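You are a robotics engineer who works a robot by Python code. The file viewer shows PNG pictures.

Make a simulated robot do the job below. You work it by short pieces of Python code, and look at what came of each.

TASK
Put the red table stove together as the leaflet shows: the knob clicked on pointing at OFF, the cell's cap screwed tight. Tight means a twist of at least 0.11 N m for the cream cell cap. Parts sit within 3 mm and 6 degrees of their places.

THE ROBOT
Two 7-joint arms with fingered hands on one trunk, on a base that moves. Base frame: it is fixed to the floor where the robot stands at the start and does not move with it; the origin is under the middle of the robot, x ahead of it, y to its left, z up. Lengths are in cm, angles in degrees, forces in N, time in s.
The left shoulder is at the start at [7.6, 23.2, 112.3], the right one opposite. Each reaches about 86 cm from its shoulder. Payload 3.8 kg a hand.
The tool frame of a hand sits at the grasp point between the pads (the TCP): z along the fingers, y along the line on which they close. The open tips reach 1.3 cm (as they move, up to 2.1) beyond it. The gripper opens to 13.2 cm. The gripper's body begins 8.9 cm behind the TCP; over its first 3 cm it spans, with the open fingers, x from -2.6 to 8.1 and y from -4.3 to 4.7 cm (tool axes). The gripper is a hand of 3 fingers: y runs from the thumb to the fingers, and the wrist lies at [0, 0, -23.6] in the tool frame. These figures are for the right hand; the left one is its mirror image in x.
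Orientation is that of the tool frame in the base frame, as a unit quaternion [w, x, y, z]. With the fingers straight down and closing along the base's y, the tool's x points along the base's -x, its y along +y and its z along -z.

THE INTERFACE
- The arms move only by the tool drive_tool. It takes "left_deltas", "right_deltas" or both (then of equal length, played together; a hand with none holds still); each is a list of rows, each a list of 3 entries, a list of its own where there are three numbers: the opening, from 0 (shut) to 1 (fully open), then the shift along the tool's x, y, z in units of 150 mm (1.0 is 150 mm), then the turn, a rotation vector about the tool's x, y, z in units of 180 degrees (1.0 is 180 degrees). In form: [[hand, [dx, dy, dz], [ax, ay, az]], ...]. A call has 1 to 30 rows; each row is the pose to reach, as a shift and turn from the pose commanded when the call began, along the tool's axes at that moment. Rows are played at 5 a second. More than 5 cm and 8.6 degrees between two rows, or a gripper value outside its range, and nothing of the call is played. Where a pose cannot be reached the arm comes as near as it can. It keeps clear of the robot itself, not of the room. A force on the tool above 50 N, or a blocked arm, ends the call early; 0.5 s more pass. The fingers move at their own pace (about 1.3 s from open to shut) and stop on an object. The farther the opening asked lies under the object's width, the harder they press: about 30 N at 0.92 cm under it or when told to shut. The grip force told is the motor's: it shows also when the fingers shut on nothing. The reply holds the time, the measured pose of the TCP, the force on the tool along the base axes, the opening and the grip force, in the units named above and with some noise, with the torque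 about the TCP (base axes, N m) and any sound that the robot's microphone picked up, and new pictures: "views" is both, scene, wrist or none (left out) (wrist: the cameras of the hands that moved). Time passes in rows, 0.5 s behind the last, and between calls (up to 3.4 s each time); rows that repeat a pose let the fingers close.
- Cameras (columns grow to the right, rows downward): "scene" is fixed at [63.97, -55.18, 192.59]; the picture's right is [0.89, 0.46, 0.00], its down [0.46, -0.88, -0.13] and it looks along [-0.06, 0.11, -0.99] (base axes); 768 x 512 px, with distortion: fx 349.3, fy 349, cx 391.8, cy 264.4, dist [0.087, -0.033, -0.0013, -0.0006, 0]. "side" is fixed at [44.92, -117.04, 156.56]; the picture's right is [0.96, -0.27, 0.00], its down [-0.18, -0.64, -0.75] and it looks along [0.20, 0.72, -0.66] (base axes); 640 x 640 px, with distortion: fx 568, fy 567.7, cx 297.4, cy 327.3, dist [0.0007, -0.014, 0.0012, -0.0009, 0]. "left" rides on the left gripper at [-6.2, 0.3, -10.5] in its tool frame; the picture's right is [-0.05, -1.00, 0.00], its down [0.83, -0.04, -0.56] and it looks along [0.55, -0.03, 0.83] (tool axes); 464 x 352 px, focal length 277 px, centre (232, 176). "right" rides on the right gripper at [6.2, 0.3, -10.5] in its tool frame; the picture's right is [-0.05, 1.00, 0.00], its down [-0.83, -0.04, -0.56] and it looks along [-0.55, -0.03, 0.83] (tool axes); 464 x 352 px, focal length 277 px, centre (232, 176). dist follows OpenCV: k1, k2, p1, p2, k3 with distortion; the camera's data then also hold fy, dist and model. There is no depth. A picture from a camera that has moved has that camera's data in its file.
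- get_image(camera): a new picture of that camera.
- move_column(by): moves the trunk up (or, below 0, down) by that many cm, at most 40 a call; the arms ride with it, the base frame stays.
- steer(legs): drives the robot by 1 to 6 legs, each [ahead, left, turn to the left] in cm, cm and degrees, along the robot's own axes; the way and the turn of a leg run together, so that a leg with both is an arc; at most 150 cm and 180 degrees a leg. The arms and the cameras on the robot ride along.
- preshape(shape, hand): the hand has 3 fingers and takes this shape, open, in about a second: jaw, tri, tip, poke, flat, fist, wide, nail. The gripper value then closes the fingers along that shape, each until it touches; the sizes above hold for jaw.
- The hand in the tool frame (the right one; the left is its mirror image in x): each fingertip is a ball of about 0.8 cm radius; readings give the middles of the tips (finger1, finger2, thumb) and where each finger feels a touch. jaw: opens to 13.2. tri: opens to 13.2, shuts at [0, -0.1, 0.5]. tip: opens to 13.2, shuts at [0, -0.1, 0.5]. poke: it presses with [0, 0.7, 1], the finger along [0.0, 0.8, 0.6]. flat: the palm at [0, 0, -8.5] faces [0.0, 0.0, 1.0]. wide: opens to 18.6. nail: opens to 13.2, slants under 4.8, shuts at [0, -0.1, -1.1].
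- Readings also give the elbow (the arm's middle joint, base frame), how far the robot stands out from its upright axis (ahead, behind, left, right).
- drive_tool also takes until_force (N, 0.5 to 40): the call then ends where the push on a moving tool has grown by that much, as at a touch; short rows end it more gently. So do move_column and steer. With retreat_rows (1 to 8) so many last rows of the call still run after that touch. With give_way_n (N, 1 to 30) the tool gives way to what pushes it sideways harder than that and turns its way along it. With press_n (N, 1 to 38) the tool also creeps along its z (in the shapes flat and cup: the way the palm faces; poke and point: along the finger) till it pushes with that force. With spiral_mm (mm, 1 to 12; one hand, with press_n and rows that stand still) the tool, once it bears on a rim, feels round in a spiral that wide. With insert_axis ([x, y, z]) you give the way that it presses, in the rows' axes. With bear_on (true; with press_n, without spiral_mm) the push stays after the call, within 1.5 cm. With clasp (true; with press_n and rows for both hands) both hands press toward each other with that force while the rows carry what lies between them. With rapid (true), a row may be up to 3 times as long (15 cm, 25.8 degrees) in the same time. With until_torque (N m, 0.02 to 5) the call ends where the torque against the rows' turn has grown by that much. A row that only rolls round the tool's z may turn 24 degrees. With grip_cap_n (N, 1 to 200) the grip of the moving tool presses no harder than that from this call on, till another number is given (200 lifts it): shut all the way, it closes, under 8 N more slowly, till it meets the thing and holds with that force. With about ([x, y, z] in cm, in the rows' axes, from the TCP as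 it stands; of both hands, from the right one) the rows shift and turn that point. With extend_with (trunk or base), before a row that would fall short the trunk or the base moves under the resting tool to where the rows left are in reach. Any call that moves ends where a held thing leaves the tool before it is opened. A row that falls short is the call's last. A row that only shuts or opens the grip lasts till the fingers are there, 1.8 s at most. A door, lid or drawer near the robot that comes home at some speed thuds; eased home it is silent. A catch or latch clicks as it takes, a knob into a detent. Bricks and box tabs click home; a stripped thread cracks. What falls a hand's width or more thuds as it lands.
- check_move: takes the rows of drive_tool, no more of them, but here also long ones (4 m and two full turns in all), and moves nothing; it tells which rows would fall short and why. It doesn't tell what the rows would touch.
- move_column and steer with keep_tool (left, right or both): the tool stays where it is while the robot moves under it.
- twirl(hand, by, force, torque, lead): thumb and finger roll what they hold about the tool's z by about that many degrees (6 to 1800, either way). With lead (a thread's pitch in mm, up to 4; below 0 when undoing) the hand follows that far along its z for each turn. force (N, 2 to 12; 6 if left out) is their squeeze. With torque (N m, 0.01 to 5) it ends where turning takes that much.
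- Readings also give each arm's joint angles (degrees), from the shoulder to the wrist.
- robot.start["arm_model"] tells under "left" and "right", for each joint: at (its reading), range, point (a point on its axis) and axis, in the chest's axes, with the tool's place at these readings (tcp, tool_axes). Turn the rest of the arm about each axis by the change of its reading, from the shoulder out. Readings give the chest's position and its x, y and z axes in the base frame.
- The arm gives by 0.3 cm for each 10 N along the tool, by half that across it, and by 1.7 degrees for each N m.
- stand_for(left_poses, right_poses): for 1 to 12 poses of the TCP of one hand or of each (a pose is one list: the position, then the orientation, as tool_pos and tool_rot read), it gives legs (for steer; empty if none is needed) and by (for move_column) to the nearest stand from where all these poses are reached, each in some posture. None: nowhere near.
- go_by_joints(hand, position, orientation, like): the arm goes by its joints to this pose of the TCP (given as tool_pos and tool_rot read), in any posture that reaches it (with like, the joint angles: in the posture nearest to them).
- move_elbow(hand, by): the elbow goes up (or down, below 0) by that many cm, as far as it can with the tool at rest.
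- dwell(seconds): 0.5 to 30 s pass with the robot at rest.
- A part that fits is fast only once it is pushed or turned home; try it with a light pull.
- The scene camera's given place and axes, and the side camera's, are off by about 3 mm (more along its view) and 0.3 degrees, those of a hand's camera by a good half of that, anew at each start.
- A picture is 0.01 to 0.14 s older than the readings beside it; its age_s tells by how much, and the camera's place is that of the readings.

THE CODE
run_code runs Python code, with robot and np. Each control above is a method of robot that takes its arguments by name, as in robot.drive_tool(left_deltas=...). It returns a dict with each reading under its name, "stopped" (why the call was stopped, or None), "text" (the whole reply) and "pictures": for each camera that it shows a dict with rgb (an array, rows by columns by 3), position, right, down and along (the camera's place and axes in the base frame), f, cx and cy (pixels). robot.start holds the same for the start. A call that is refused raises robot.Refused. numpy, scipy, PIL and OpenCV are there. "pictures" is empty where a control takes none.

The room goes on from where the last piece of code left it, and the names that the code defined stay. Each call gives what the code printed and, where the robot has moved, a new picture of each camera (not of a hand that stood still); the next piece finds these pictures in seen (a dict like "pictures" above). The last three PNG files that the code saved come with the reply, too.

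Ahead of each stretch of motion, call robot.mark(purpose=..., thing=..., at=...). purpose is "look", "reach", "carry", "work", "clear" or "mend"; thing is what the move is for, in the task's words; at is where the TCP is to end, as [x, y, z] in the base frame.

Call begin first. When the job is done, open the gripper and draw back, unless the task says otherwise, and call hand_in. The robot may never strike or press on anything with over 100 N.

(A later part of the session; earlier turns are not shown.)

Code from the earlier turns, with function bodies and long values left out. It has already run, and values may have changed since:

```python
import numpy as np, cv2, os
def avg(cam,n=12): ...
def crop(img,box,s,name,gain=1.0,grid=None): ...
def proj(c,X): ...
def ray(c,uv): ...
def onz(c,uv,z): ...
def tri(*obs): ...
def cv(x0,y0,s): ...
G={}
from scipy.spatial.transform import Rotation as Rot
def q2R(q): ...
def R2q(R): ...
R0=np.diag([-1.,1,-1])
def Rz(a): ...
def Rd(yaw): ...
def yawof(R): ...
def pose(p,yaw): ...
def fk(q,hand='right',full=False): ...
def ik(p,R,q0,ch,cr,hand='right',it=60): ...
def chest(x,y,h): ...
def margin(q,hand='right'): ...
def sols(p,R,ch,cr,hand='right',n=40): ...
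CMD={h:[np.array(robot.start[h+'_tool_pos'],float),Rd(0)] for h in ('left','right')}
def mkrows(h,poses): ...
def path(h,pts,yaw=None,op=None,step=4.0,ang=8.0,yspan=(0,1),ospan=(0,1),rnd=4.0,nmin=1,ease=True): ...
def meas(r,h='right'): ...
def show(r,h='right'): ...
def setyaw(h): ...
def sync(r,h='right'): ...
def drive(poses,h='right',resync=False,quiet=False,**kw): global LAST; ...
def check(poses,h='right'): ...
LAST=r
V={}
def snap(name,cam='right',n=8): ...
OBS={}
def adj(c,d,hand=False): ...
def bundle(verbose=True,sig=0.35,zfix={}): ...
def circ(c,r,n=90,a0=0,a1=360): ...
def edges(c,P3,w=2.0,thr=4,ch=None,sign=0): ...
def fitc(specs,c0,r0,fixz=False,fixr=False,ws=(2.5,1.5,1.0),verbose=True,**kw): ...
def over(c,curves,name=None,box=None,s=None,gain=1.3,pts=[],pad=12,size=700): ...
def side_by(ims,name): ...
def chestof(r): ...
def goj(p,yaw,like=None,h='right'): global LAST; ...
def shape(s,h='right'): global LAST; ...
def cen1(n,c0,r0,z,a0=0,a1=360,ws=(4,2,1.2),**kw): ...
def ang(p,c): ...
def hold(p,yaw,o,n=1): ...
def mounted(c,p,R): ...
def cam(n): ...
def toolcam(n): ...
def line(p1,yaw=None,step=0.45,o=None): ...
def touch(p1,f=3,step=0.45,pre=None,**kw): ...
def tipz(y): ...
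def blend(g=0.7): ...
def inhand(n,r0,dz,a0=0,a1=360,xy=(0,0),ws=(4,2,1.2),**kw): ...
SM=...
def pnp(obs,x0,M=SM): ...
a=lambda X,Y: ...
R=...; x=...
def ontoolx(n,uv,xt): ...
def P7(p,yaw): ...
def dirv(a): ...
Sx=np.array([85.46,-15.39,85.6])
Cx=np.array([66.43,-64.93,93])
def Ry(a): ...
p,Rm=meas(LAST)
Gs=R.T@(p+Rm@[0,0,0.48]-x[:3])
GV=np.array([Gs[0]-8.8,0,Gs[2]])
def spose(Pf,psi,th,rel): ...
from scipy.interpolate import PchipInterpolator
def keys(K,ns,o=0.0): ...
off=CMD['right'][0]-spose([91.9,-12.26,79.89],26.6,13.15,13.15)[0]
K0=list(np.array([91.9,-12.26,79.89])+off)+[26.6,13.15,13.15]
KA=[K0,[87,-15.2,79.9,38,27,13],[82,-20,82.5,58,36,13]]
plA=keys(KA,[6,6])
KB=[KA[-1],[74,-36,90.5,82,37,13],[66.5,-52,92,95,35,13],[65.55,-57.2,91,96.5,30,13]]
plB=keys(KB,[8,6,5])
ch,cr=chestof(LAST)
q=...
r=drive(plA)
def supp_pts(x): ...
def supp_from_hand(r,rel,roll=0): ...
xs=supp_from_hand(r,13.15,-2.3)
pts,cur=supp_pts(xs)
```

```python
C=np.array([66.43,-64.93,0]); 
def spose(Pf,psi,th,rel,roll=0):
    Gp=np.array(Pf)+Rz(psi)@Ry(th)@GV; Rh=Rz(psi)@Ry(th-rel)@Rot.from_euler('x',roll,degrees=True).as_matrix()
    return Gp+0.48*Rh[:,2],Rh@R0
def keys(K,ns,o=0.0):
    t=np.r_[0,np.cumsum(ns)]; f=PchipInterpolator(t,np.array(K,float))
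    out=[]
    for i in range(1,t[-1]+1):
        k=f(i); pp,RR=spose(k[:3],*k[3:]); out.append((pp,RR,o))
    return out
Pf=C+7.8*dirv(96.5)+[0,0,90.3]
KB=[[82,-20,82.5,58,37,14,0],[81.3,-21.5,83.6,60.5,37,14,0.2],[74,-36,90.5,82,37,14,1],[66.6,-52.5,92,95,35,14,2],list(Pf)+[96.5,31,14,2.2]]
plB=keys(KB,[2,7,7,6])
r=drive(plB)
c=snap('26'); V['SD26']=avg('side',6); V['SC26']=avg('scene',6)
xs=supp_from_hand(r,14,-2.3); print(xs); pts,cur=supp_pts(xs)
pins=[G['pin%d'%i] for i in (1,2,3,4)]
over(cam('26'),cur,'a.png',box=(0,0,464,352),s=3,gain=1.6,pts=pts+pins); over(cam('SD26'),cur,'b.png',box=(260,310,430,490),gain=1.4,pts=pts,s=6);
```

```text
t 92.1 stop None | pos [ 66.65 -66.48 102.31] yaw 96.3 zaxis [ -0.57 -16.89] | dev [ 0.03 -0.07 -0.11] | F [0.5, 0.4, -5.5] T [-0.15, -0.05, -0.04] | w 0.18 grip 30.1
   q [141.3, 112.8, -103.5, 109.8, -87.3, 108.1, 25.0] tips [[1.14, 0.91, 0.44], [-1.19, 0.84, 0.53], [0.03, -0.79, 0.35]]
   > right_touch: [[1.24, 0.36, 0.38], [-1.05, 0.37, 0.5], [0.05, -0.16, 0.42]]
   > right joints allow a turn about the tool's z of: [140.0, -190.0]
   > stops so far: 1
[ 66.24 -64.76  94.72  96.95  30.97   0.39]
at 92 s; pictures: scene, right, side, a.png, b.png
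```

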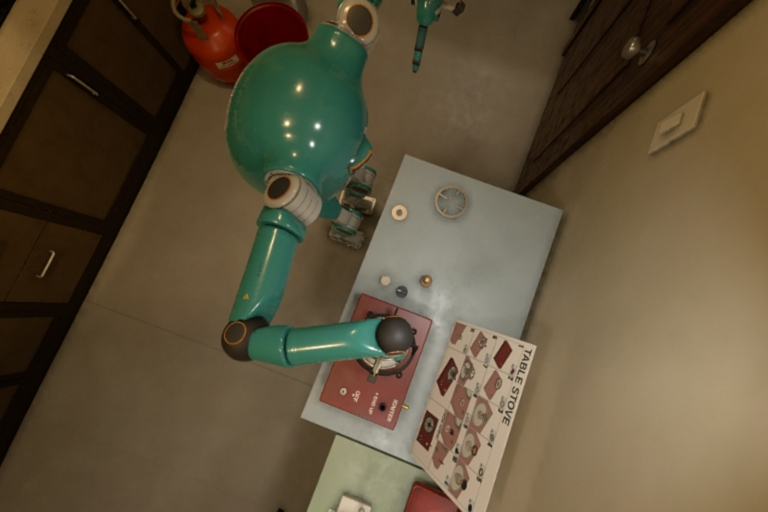

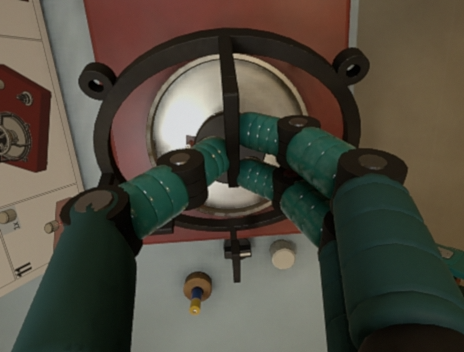

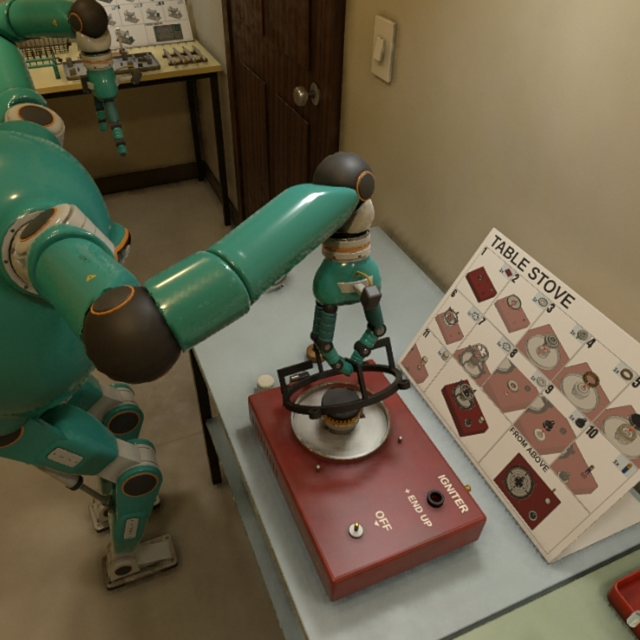

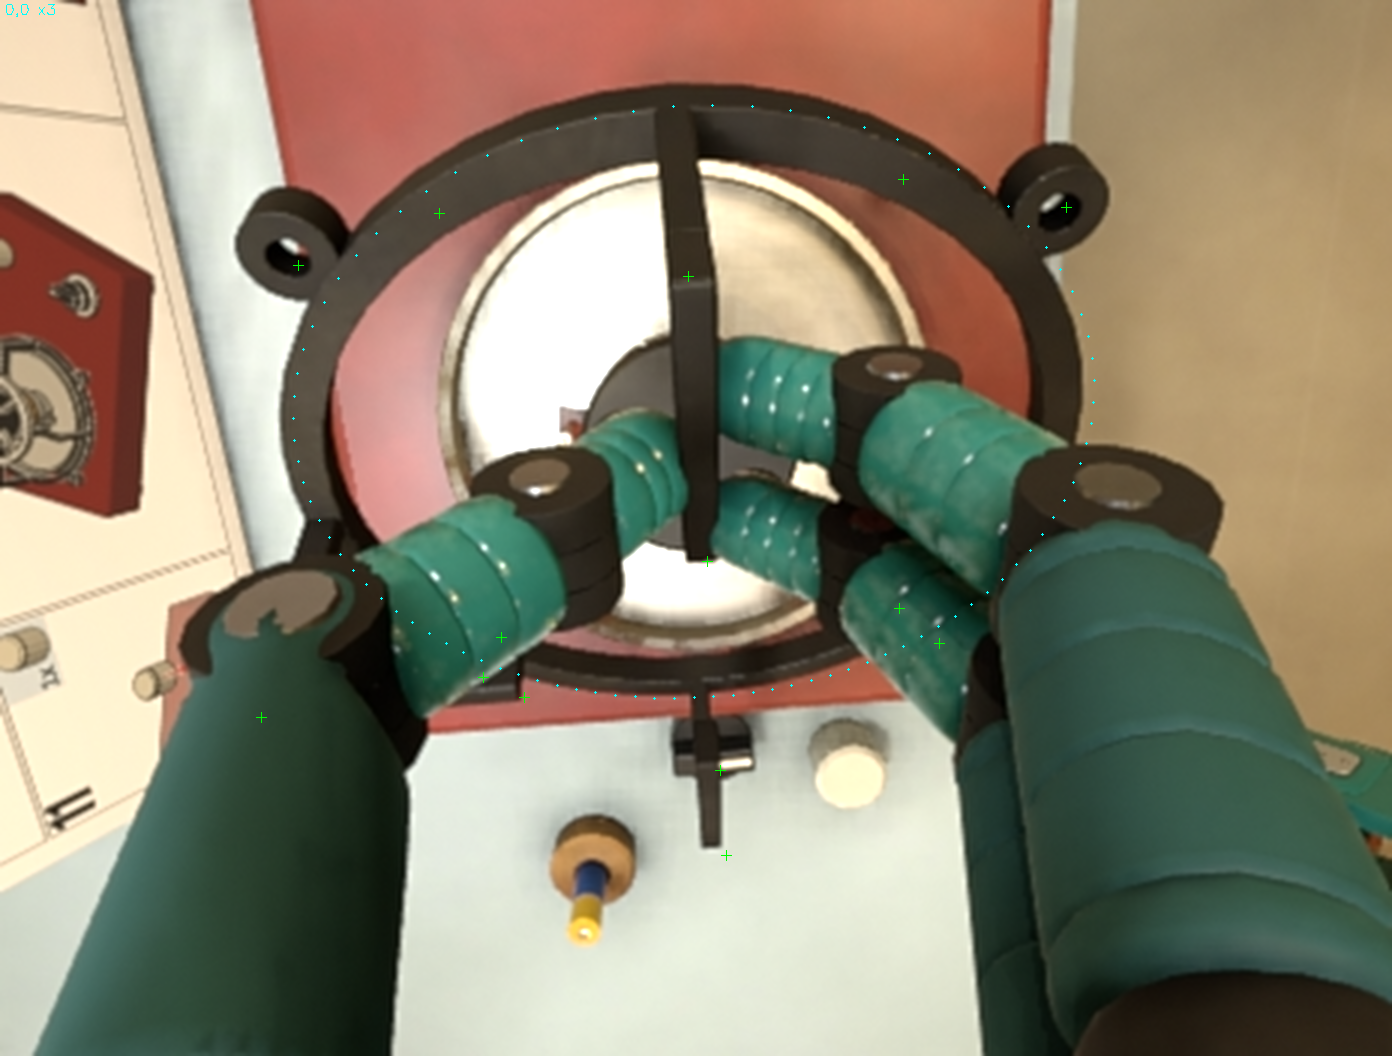

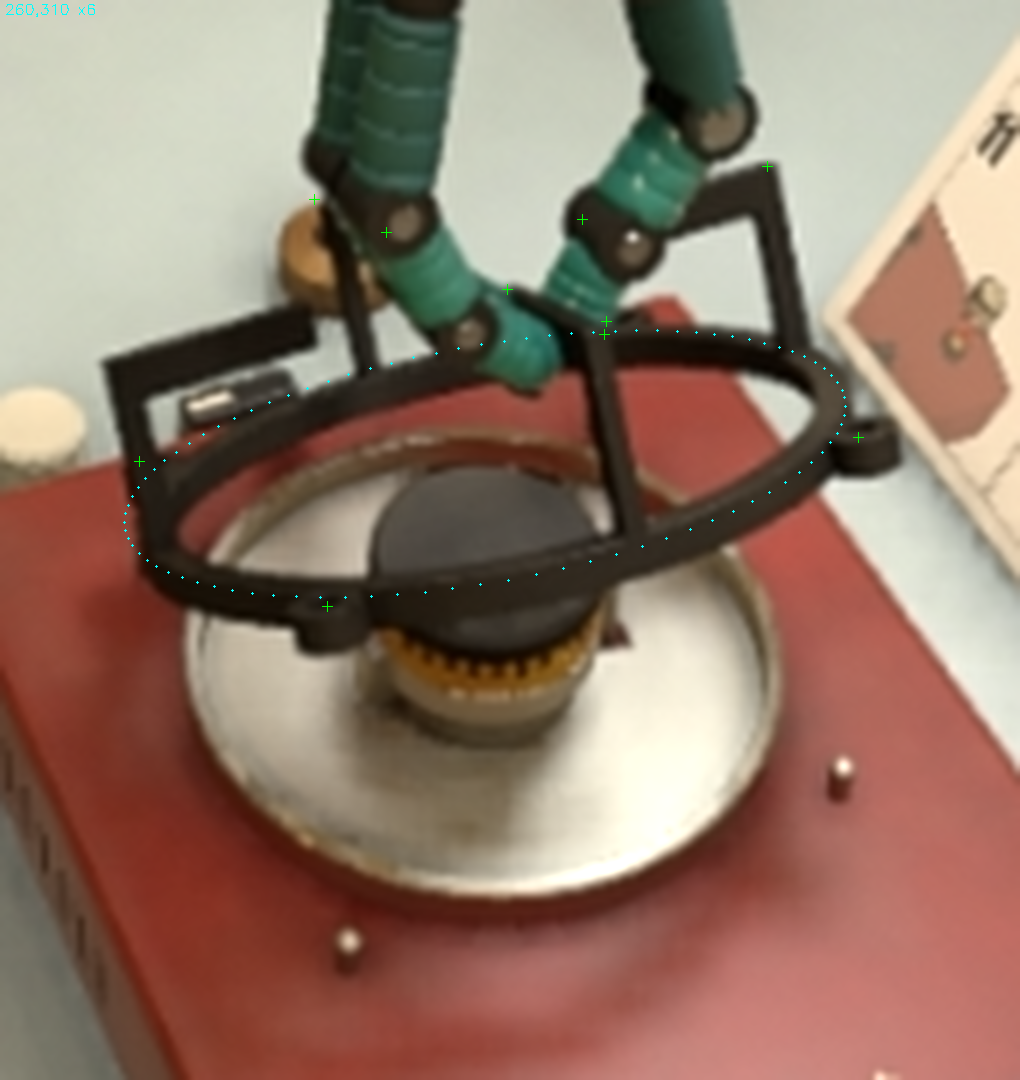

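```python
SM['outL']=[0,8.81,5.72]; SM['tipL']=[0,3.7,5.72]
a=cv(0,0,3); b=cv(260,310,6); c26=cam('26'); sd=cam('SD26')
x,R=pnp([(c26,'eNR',a(287,256)),(c26,'eNL',a(1056,209)),(c26,'outN',a(690,283)),(c26,'tipN',a(702,561)),(c26,'outF',a(711,847)),(sd,'outR',b(775,163)),(sd,'outL',b(103,362))],xs)
p,Rm=meas(LAST); print('rel',Rot.from_matrix((Rm@R0).T@R).as_euler('ZYX',degrees=True),'grip',R.T@(p+Rm@[0,0,0.48]-x[:3]))
pf=x[:3]+R@[8.8,0,0]; print(pf,Pf,Rz(-96.5)@(pf-C))
t26=fitc([(c26,-110,-20),(c26,170,240),(c26,80,110)],[66.45,-64.95,88.68],7.52,fixz=True,fixr=True,ws=(3,2,1))
```

```text
pose [ 66.51 -64.86  94.67  95.42  32.06  -1.24] res 0.7
rel [-1.39 15.03 -3.48] grip [-5.31 -0.08  5.15]
[ 65.81 -57.43  89.99] [ 65.55 -57.18  90.3 ] [ 7.52 -0.23 89.99]
circle [ 66.45 -64.99  88.68   7.52] n 36 med 0.14
at 92 s; pictures: none, as the robot has not moved
```

```python
GV=np.array([-5.31-8.8,0,5.15])
pfa=C+7.8*dirv(96.5)
KC=[list(pfa+[0,0,90.0]-0.0)+[96.5,32,15,2.2],list(pfa+[0,0,88.6])+[97,28,15,2.5],list(pfa+[0,0,88.62])+[97.6,17,14,3],list(pfa+[0,0,88.66])+[97.7,9,9,3],list(pfa+[0,0,88.68])+[97.7,1.5,1.5,3]]
plC=keys(KC,[4,5,4,5])
print(CMD['right'][0],[q[0] for q in plC[:2]],plC[-1][0])
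r=drive(plC,until_force=12)
c=snap('27'); V['SD27']=avg('side',6); V['SC27']=avg('scene',6)
xs=supp_from_hand(r,1.5,-3); print(xs); pts,cur=supp_pts(xs)
over(cam('27'),cur,'a.png',box=(0,0,464,352),s=3,gain=1.6,pts=pins); over(cam('SD27'),[],'b.png',box=(260,330,430,490),gain=1.4,s=7);  over(cam('SC27'),[],'c.png',box=(335,295,435,390),gain=1.4,s=10,pts=pins);
```

```text
[ 66.62 -66.41 102.42] [array([ 66.63, -66.35, 101.7 ]), array([ 66.67, -66.54, 101.1 ])] [ 67.44 -71.02  94.68]
t 96.6 stop None | pos [ 67.45 -71.    94.61] yaw 97.7 zaxis [-2.98 -0.28] | dev [ 0.01  0.02 -0.07] | F [-0.3, -0.6, -1.9] T [0.15, 0.03, 0.05] | w 0.18 grip 29.8
   q [132.6, 116.9, -110.3, 95.3, -77.0, 91.4, 4.6] tips [[1.21, 0.97, 0.54], [-1.16, 0.8, 0.36], [-0.04, -0.79, 0.37]]
   > right_touch: [[1.22, 0.38, 0.47], [-1.12, 0.38, 0.42], [0.0, -0.13, 0.45]]
   > right joints allow a turn about the tool's z of: [160.0, -170.0]
   > stops so far: 1
[ 66.58 -65.9   88.87  97.78   1.38  -0.  ]
at 97 s; pictures: scene, right, side, a.png, b.png, c.png
```

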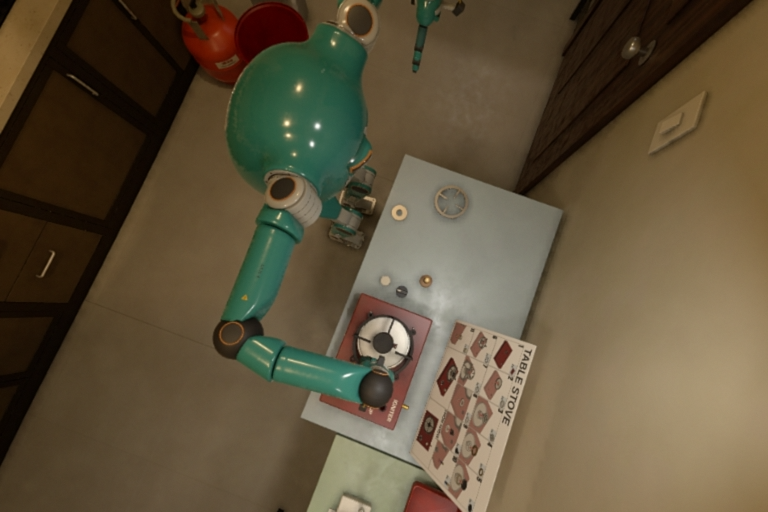

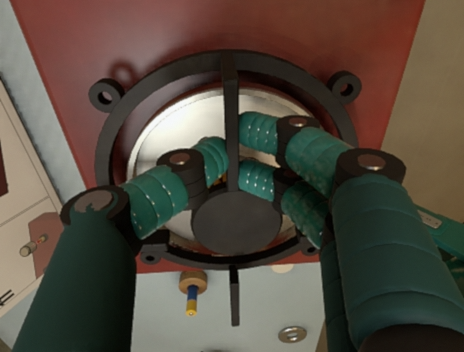

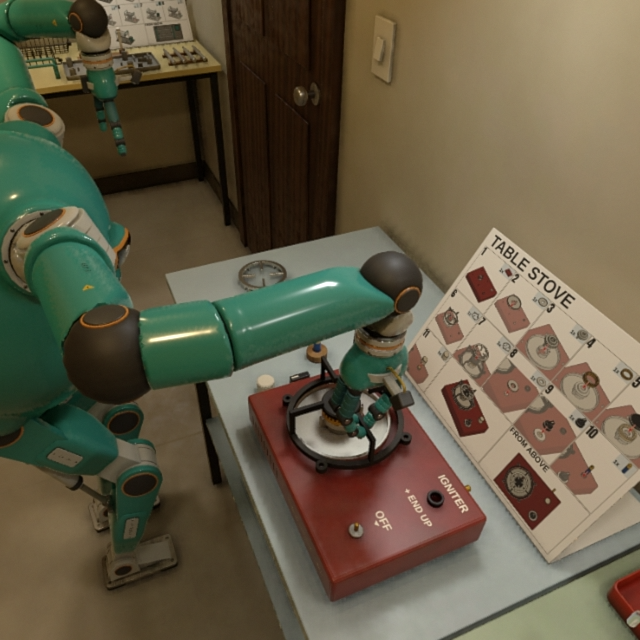

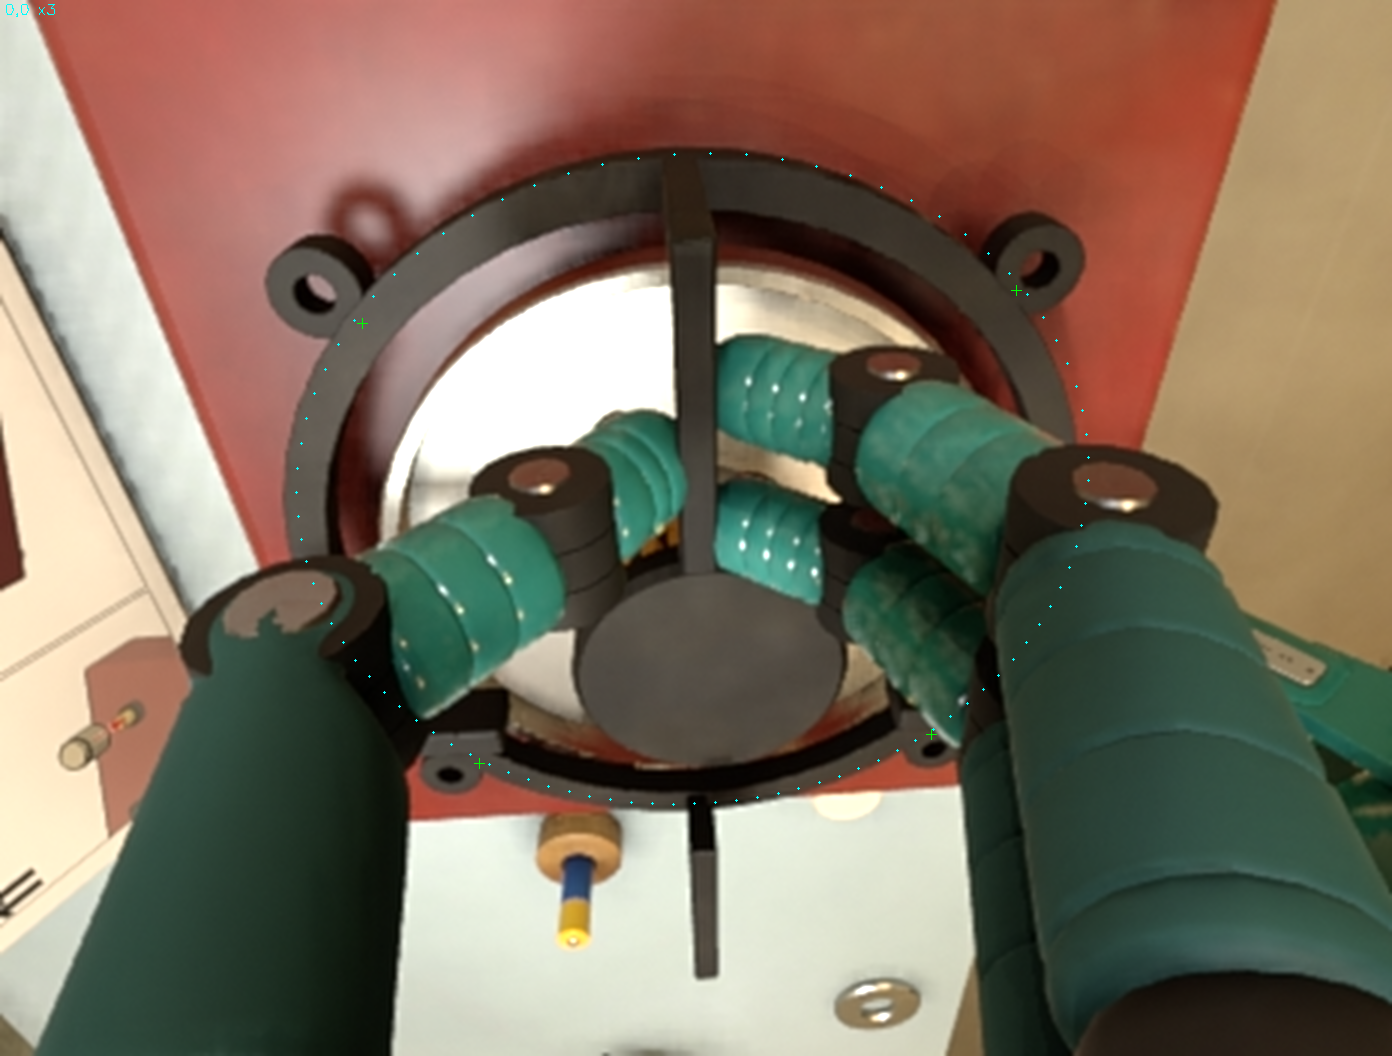

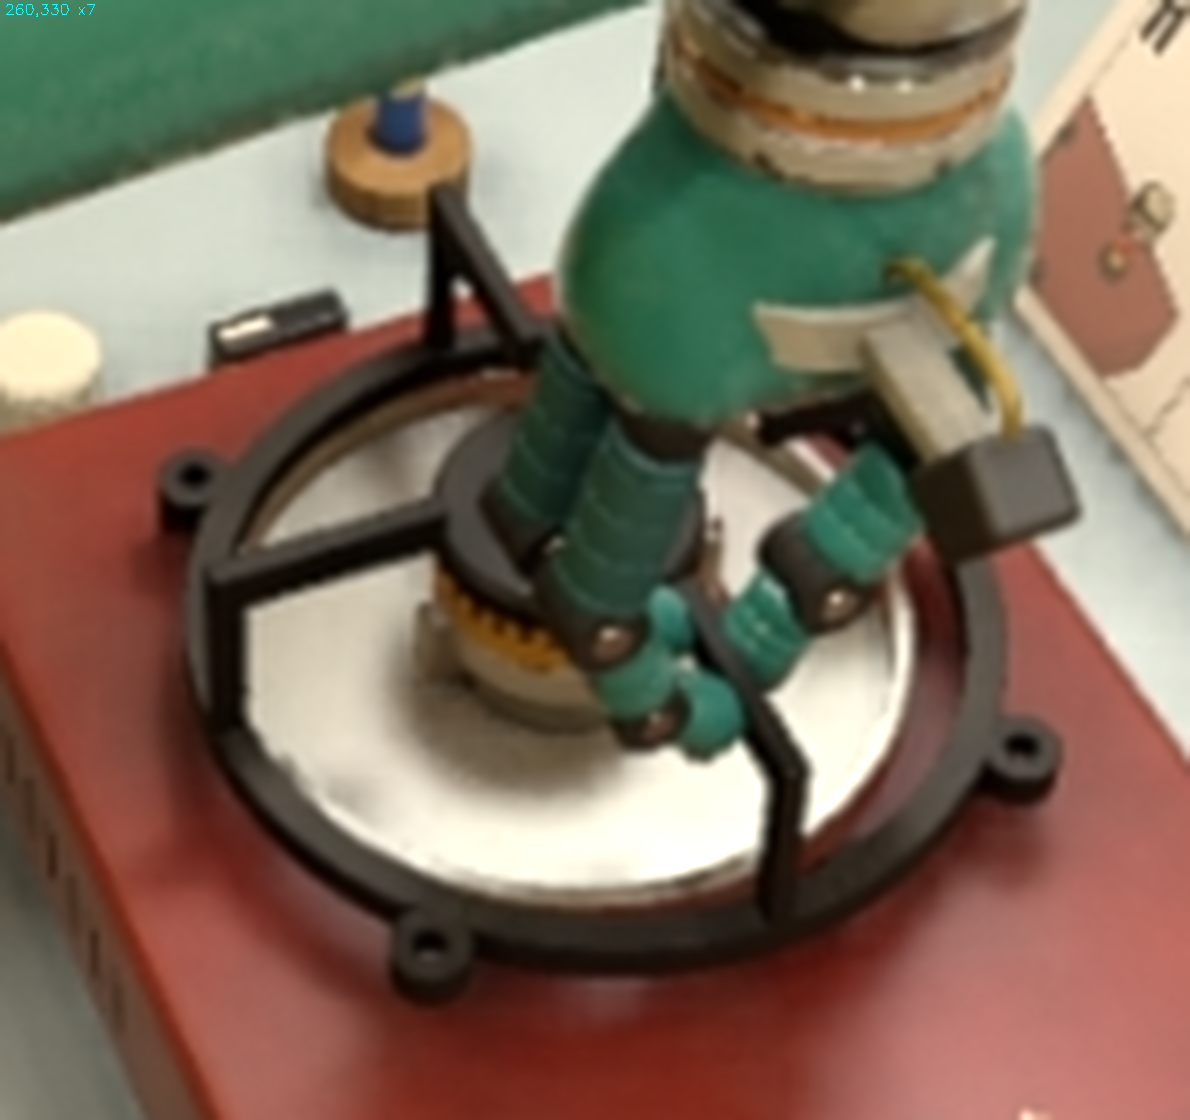

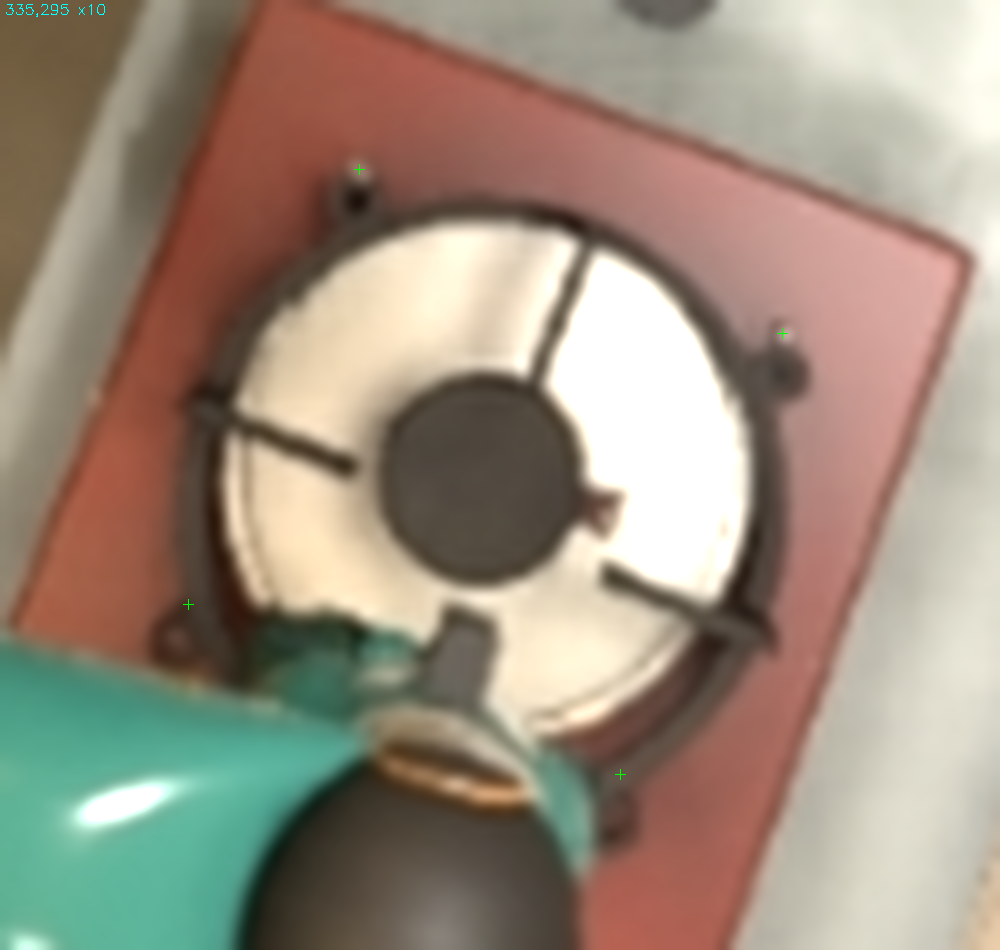

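```python
a=cv(0,0,3); b=cv(260,330,7)
OBS['celltop']['27']=a(573,940); OBS['bezel']['27']=a(878,1001)
OBS['celltop']['26']=a(584,933); OBS['capcream']['26']=a(850,776); OBS['knobmark']['26']=a(735,764)
for k in ('eNR','eNL','eFL','outN','outF'): OBS.pop('s'+k,None)
hand={'eNR':a(315,292),'eNL':a(1041,267),'eFR':a(449,775),'eFL':a(932,749),'outN':a(693,239),'outF':a(707,977),'tipF':a(704,850)}
sidep={'eNR':b(1021,745),'eNL':b(431,942),'eFL':b(193,471),'outN':b(797,768),'outF':b(443,188),'outL':b(213,575)}
c27=cam('27'); sd=cam('SD27')
print('side only'); x1,R1=pnp([(sd,k,v) for k,v in sidep.items()],xs)
print('hand only'); x2,R2=pnp([(c27,k,v) for k,v in hand.items()],xs)
print('both'); x,R=pnp([(c27,k,v) for k,v in hand.items()]+[(sd,k,v) for k,v in sidep.items()],xs)
t27=fitc([(c27,-170,-100),(c27,-80,-20),(c27,80,110)],[66.45,-64.95,88.68],7.52,fixz=True,fixr=True,ws=(3,2,1))
t27=fitc([(c27,-170,-100),(c27,-80,-20),(c27,80,110)],[66.45,-64.95,88.68],7.52,fixr=True,ws=(3,2,1))
print(onz(c27,OBS['celltop']['27'],G['celltop'][2])-G['celltop'], onz(c27,OBS['bezel']['27'],G['bezel'][2])-G['bezel'])
pins=np.array([G['pin%d'%i] for i in (1,2,3,4)]); PC=pins.mean(0); print(pins,PC,[ang(q,PC) for q in pins])
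for k,i in (('eFL',0),('eFR',1),('eNR',2),('eNL',3)): print(k,pins[i]-(x[:3]+R@(np.array(SM[k])*[1,1,0])), 'side ray',pins[i]-onz(sd,sidep[k],(x[:3]+R@SM[k])[2]) if k in sidep else '')
s=cv(335,295,10); sc=cam('SC27')
print('scene',pins[0]-onz(sc,s(357,200),89.55),pins[1]-onz(sc,s(786,374),89.55))
```

```text
side only
pose [ 66.95 -65.33  88.37  95.47   0.81  -0.01] res 0.9
hand only
pose [ 66.84 -65.84  88.87  95.59   1.09   0.05] res 0.9
both
pose [ 66.83 -65.83  88.87  95.56   1.09   0.1 ] res 1.3
circle [ 66.5  -64.92  88.68   7.52] n 23 med 0.13
circle [ 66.57 -64.78  88.3    7.52] n 28 med 0.11
[ 0.09 -0.33  0.  ] [ 0.3  -1.05  0.  ]
[[ 59.07 -59.06  88.46]
 [ 72.29 -57.55  88.46]
 [ 73.79 -70.76  88.48]
 [ 60.52 -72.3   88.54]] [ 66.42 -64.92  88.49] [(141.44656084668807, 9.3971916375492), (51.41969774905432, 9.419049964518923), (-38.39819023082966, 9.405052826767168), (-128.62771061292986, 9.44454080995843)]
eFL [-0.47  0.78 -0.3 ] side ray [-0.43  0.46 -1.16]
eFR [-0.53  0.99 -0.28] side ray 
eNR [-0.32  1.06 -0.51] side ray [-0.27  0.91 -1.37]
eNL [-0.31  0.82 -0.47] side ray [-0.27  0.69 -1.33]
scene [-0.41  0.77 -1.09] [-0.52  0.95 -1.09]
at 97 s; pictures: none, as the robot has not moved
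```

```python
p0,Rc=CMD['right']; p0=p0.copy()
d=np.array([-0.35,0.89,0])
pl=[(p0+[0,0,0.2]+d*f,Rz(0.9*g)@Rc,0) for f,g in ((0.1,0.4),(0.35,0.9),(0.6,1),(0.85,1),(1,1),(1,1))]
r=drive(pl)
c=snap('28'); V['SD28']=avg('side',6); V['SC28']=avg('scene',6)
over(cam('28'),[],'a.png',box=(0,0,464,352),s=3,gain=1.6,pts=pins); over(cam('SD28'),[],'b.png',box=(260,330,430,490),gain=1.4,s=7);  over(cam('SC28'),[],'c.png',box=(335,295,435,390),gain=1.4,s=10,pts=pins);
```

```text
t 97.9 stop None | pos [ 67.02 -70.19  94.92] yaw 98.1 zaxis [-2.81 -0.44] | dev [-0.07 -0.06  0.04] | F [0.0, -0.1, -1.7] T [0.07, 0.0, 0.01] | w 0.18 grip 29.3
   q [132.7, 117.5, -109.3, 97.8, -77.4, 91.9, 6.2] tips [[1.21, 0.97, 0.54], [-1.16, 0.8, 0.36], [-0.04, -0.79, 0.37]]
   > right_touch: [[1.18, 0.42, 0.47], [-1.16, 0.37, 0.46], [0.02, -0.19, 0.39]]
   > right joints allow a turn about the tool's z of: [160.0, -170.0]
   > stops so far: 1
at 98 s; pictures: scene, right, side, a.png, b.png, c.png
```

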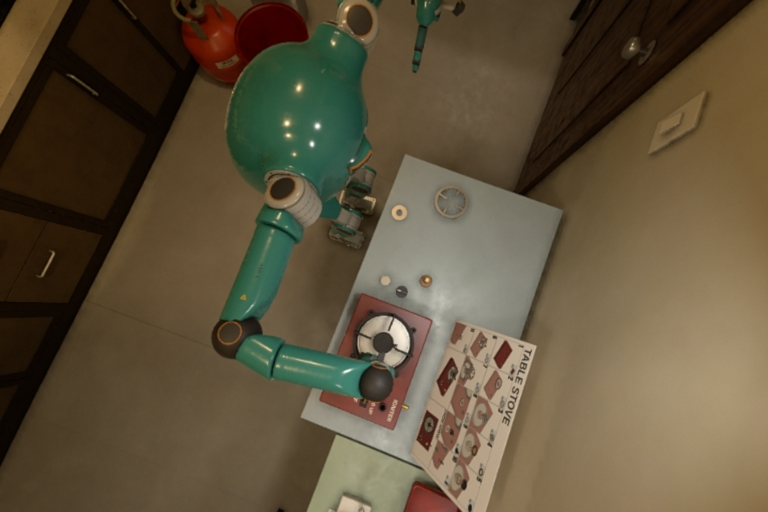

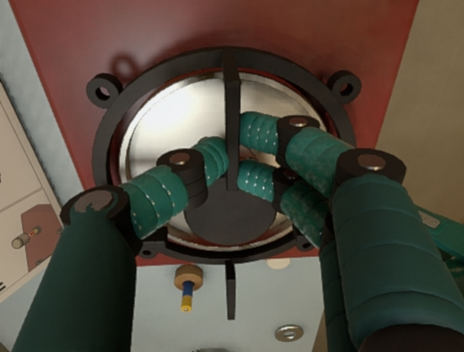

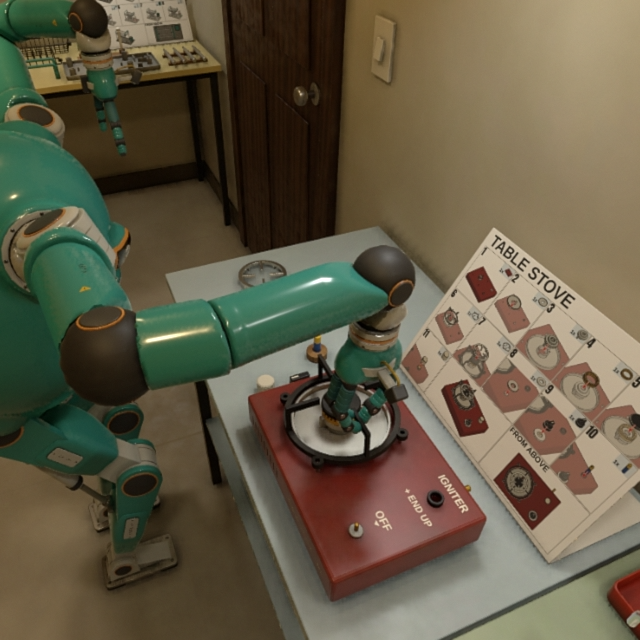

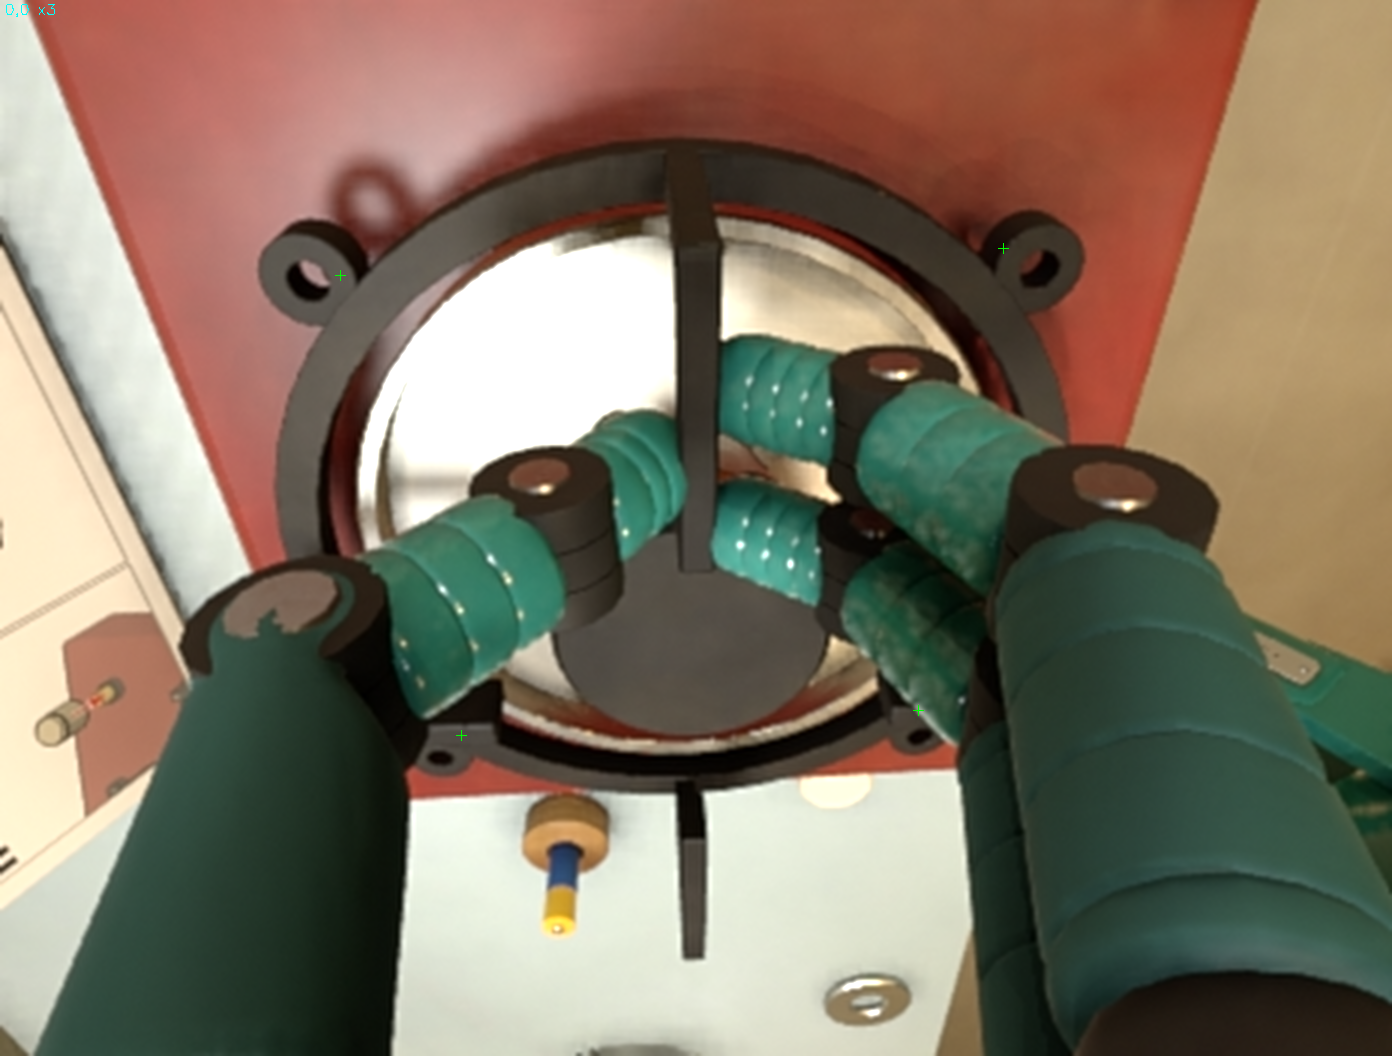

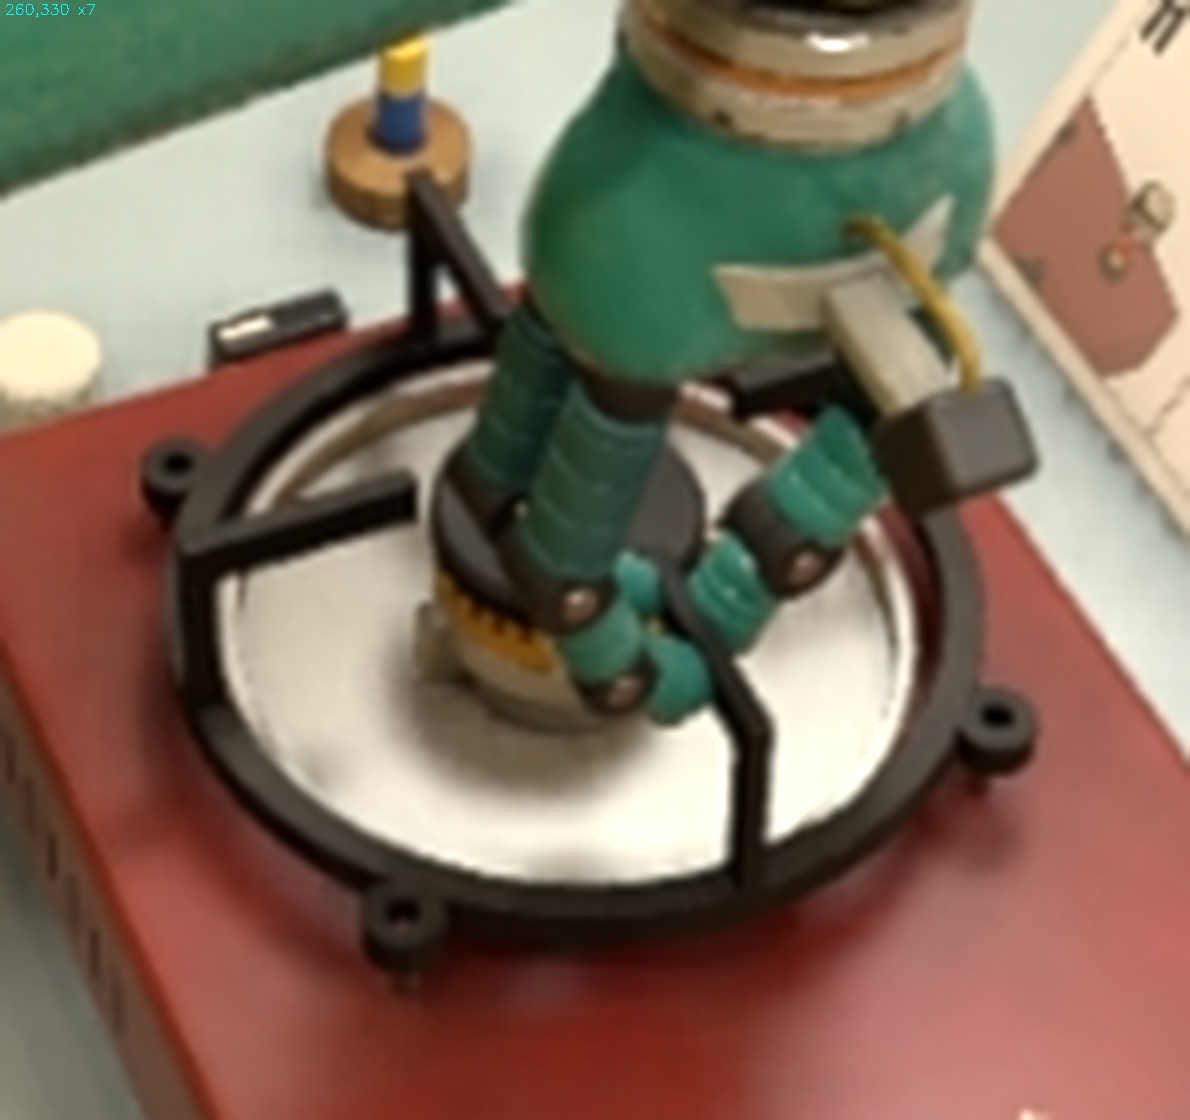

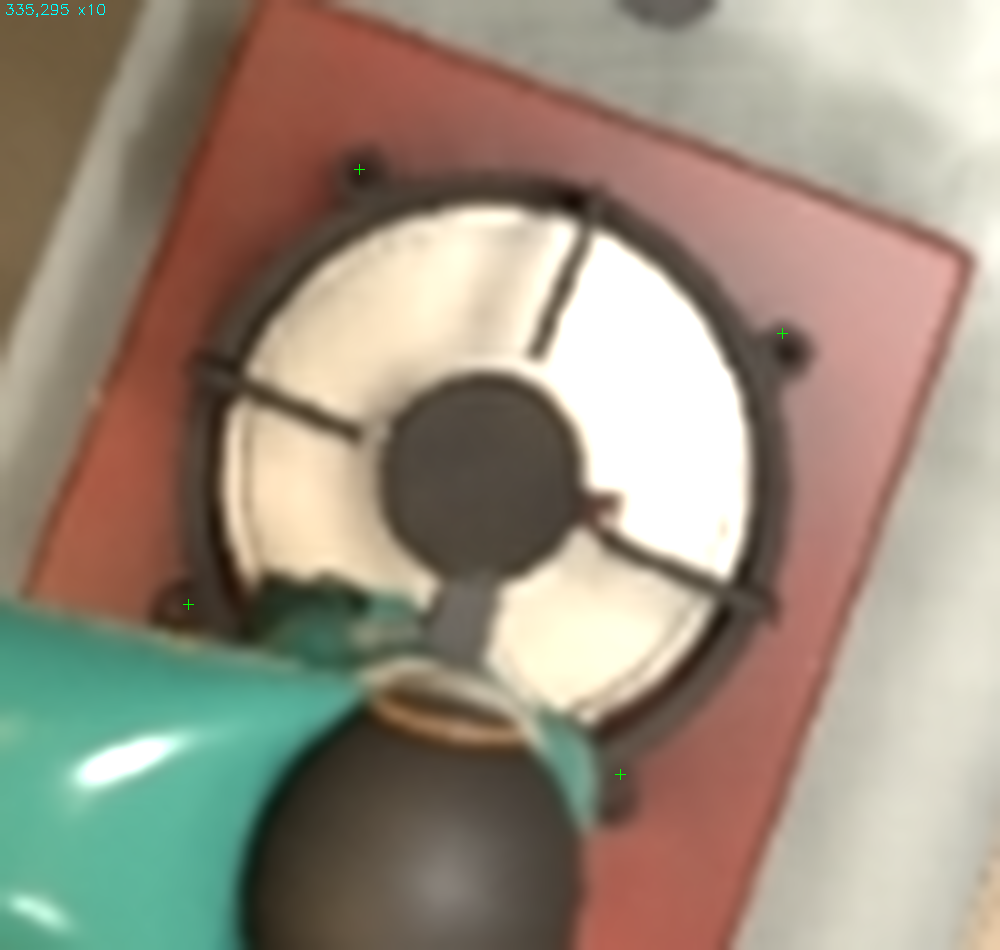

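```python
hand={'eNR':a(309,278),'eNL':a(1041,265),'eFR':a(440,758),'eFL':a(917,736),'outN':a(697,248),'outF':a(694,959),'tipF':a(693,839),'tipN':a(696,571)}
sidep={'eNR':b(997,716),'eNL':b(403,910),'eFL':b(177,463),'outN':b(765,727),'outF':b(420,172),'outL':b(182,550),'tipL':b(412,476)}
def report(n,hand,sidep,x0,scn=None):
    ch_,sd=cam(n),cam('SD'+n)
    x,R=pnp([(ch_,k,v) for k,v in hand.items()]+[(sd,k,v) for k,v in sidep.items()],x0)
    for k,i in (('eFL',0),('eFR',1),('eNR',2),('eNL',3)): print(k,pins[i]-(x[:3]+R@(np.array(SM[k])*[1,1,0])), 'side ray',(pins[i]-onz(sd,sidep[k],(x[:3]+R@SM[k])[2]))[:2] if k in sidep else '')
    return x,R
x,R=report('28',hand,sidep,x)
sc=cam('SC28'); print('scene',pins[0]-onz(sc,s(362,173),89.4),pins[1]-onz(sc,s(788,352),89.4))
c28=cam('28'); t28=fitc([(c28,-175,-100),(c28,-80,0),(c28,70,125)],[66.45,-64.95,88.68],7.52,fixz=True,fixr=True,ws=(3,2,1))
print(r['right_mean force'] if 'right_mean force' in r else '')
```

```text
pose [ 66.55 -65.2   88.99  94.88   3.32  -0.43] res 1.6
eFL [-0.27  0.07 -0.09] side ray [-0.19 -0.05]
eFR [-0.33  0.44 -0.19] side ray 
eNR [ 0.03  0.5  -0.94] side ray [0.09 0.37]
eNL [ 0.05  0.1  -0.78] side ray [0.11 0.02]
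scene [-0.16  0.02 -0.94] [-0.3   0.37 -0.94]
circle [ 66.5  -64.99  88.68   7.52] n 28 med 0.28
at 98 s; pictures: none, as the robot has not moved
```

```python
p0,Rc=CMD['right']; p0=p0.copy(); Rc=Rc.copy()
def pitch(a): return Rot.from_rotvec(np.radians(a)*dirv(96.5+90)).as_matrix()
d=np.array([0.0,0.28,-0.1])
pl=[(p0+d*f,Rz(2.2*g)@pitch(pt)@Rc,0) for f,g,pt in ((0.1,0.3,-2.5),(0.6,0.8,-3.5),(1,1,-3.5),(1,1,-1.5),(1,1,0))]
r=drive(pl)
c=snap('29'); V['SD29']=avg('side',6); V['SC29']=avg('scene',6)
over(cam('29'),[],'a.png',box=(0,0,464,352),s=3,gain=1.6,pts=pins); over(cam('SD29'),[],'b.png',box=(260,330,430,490),gain=1.4,s=7);  over(cam('SC29'),[],'c.png',box=(335,295,435,390),gain=1.4,s=10,pts=pins);
```

```text
t 99.2 stop None | pos [ 67.16 -69.66  94.61] yaw 100.5 zaxis [-3.12 -0.53] | dev [ 0.07  0.19 -0.17] | F [-0.6, 4.6, -5.6] T [0.02, -0.02, -0.09] | w 0.17 grip 29.9
   q [131.8, 117.0, -109.0, 98.3, -77.3, 91.4, 4.6] tips [[1.29, 1.0, 0.52], [-1.16, 0.8, 0.36], [-0.04, -0.79, 0.37]]
   > right_touch: [[1.29, 0.53, 0.51], [-1.13, 0.33, 0.44], [0.06, -0.12, 0.44]]
   > right joints allow a turn about the tool's z of: [160.0, -170.0]
   > stops so far: 1
at 99 s; pictures: scene, right, side, a.png, b.png, c.png
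```

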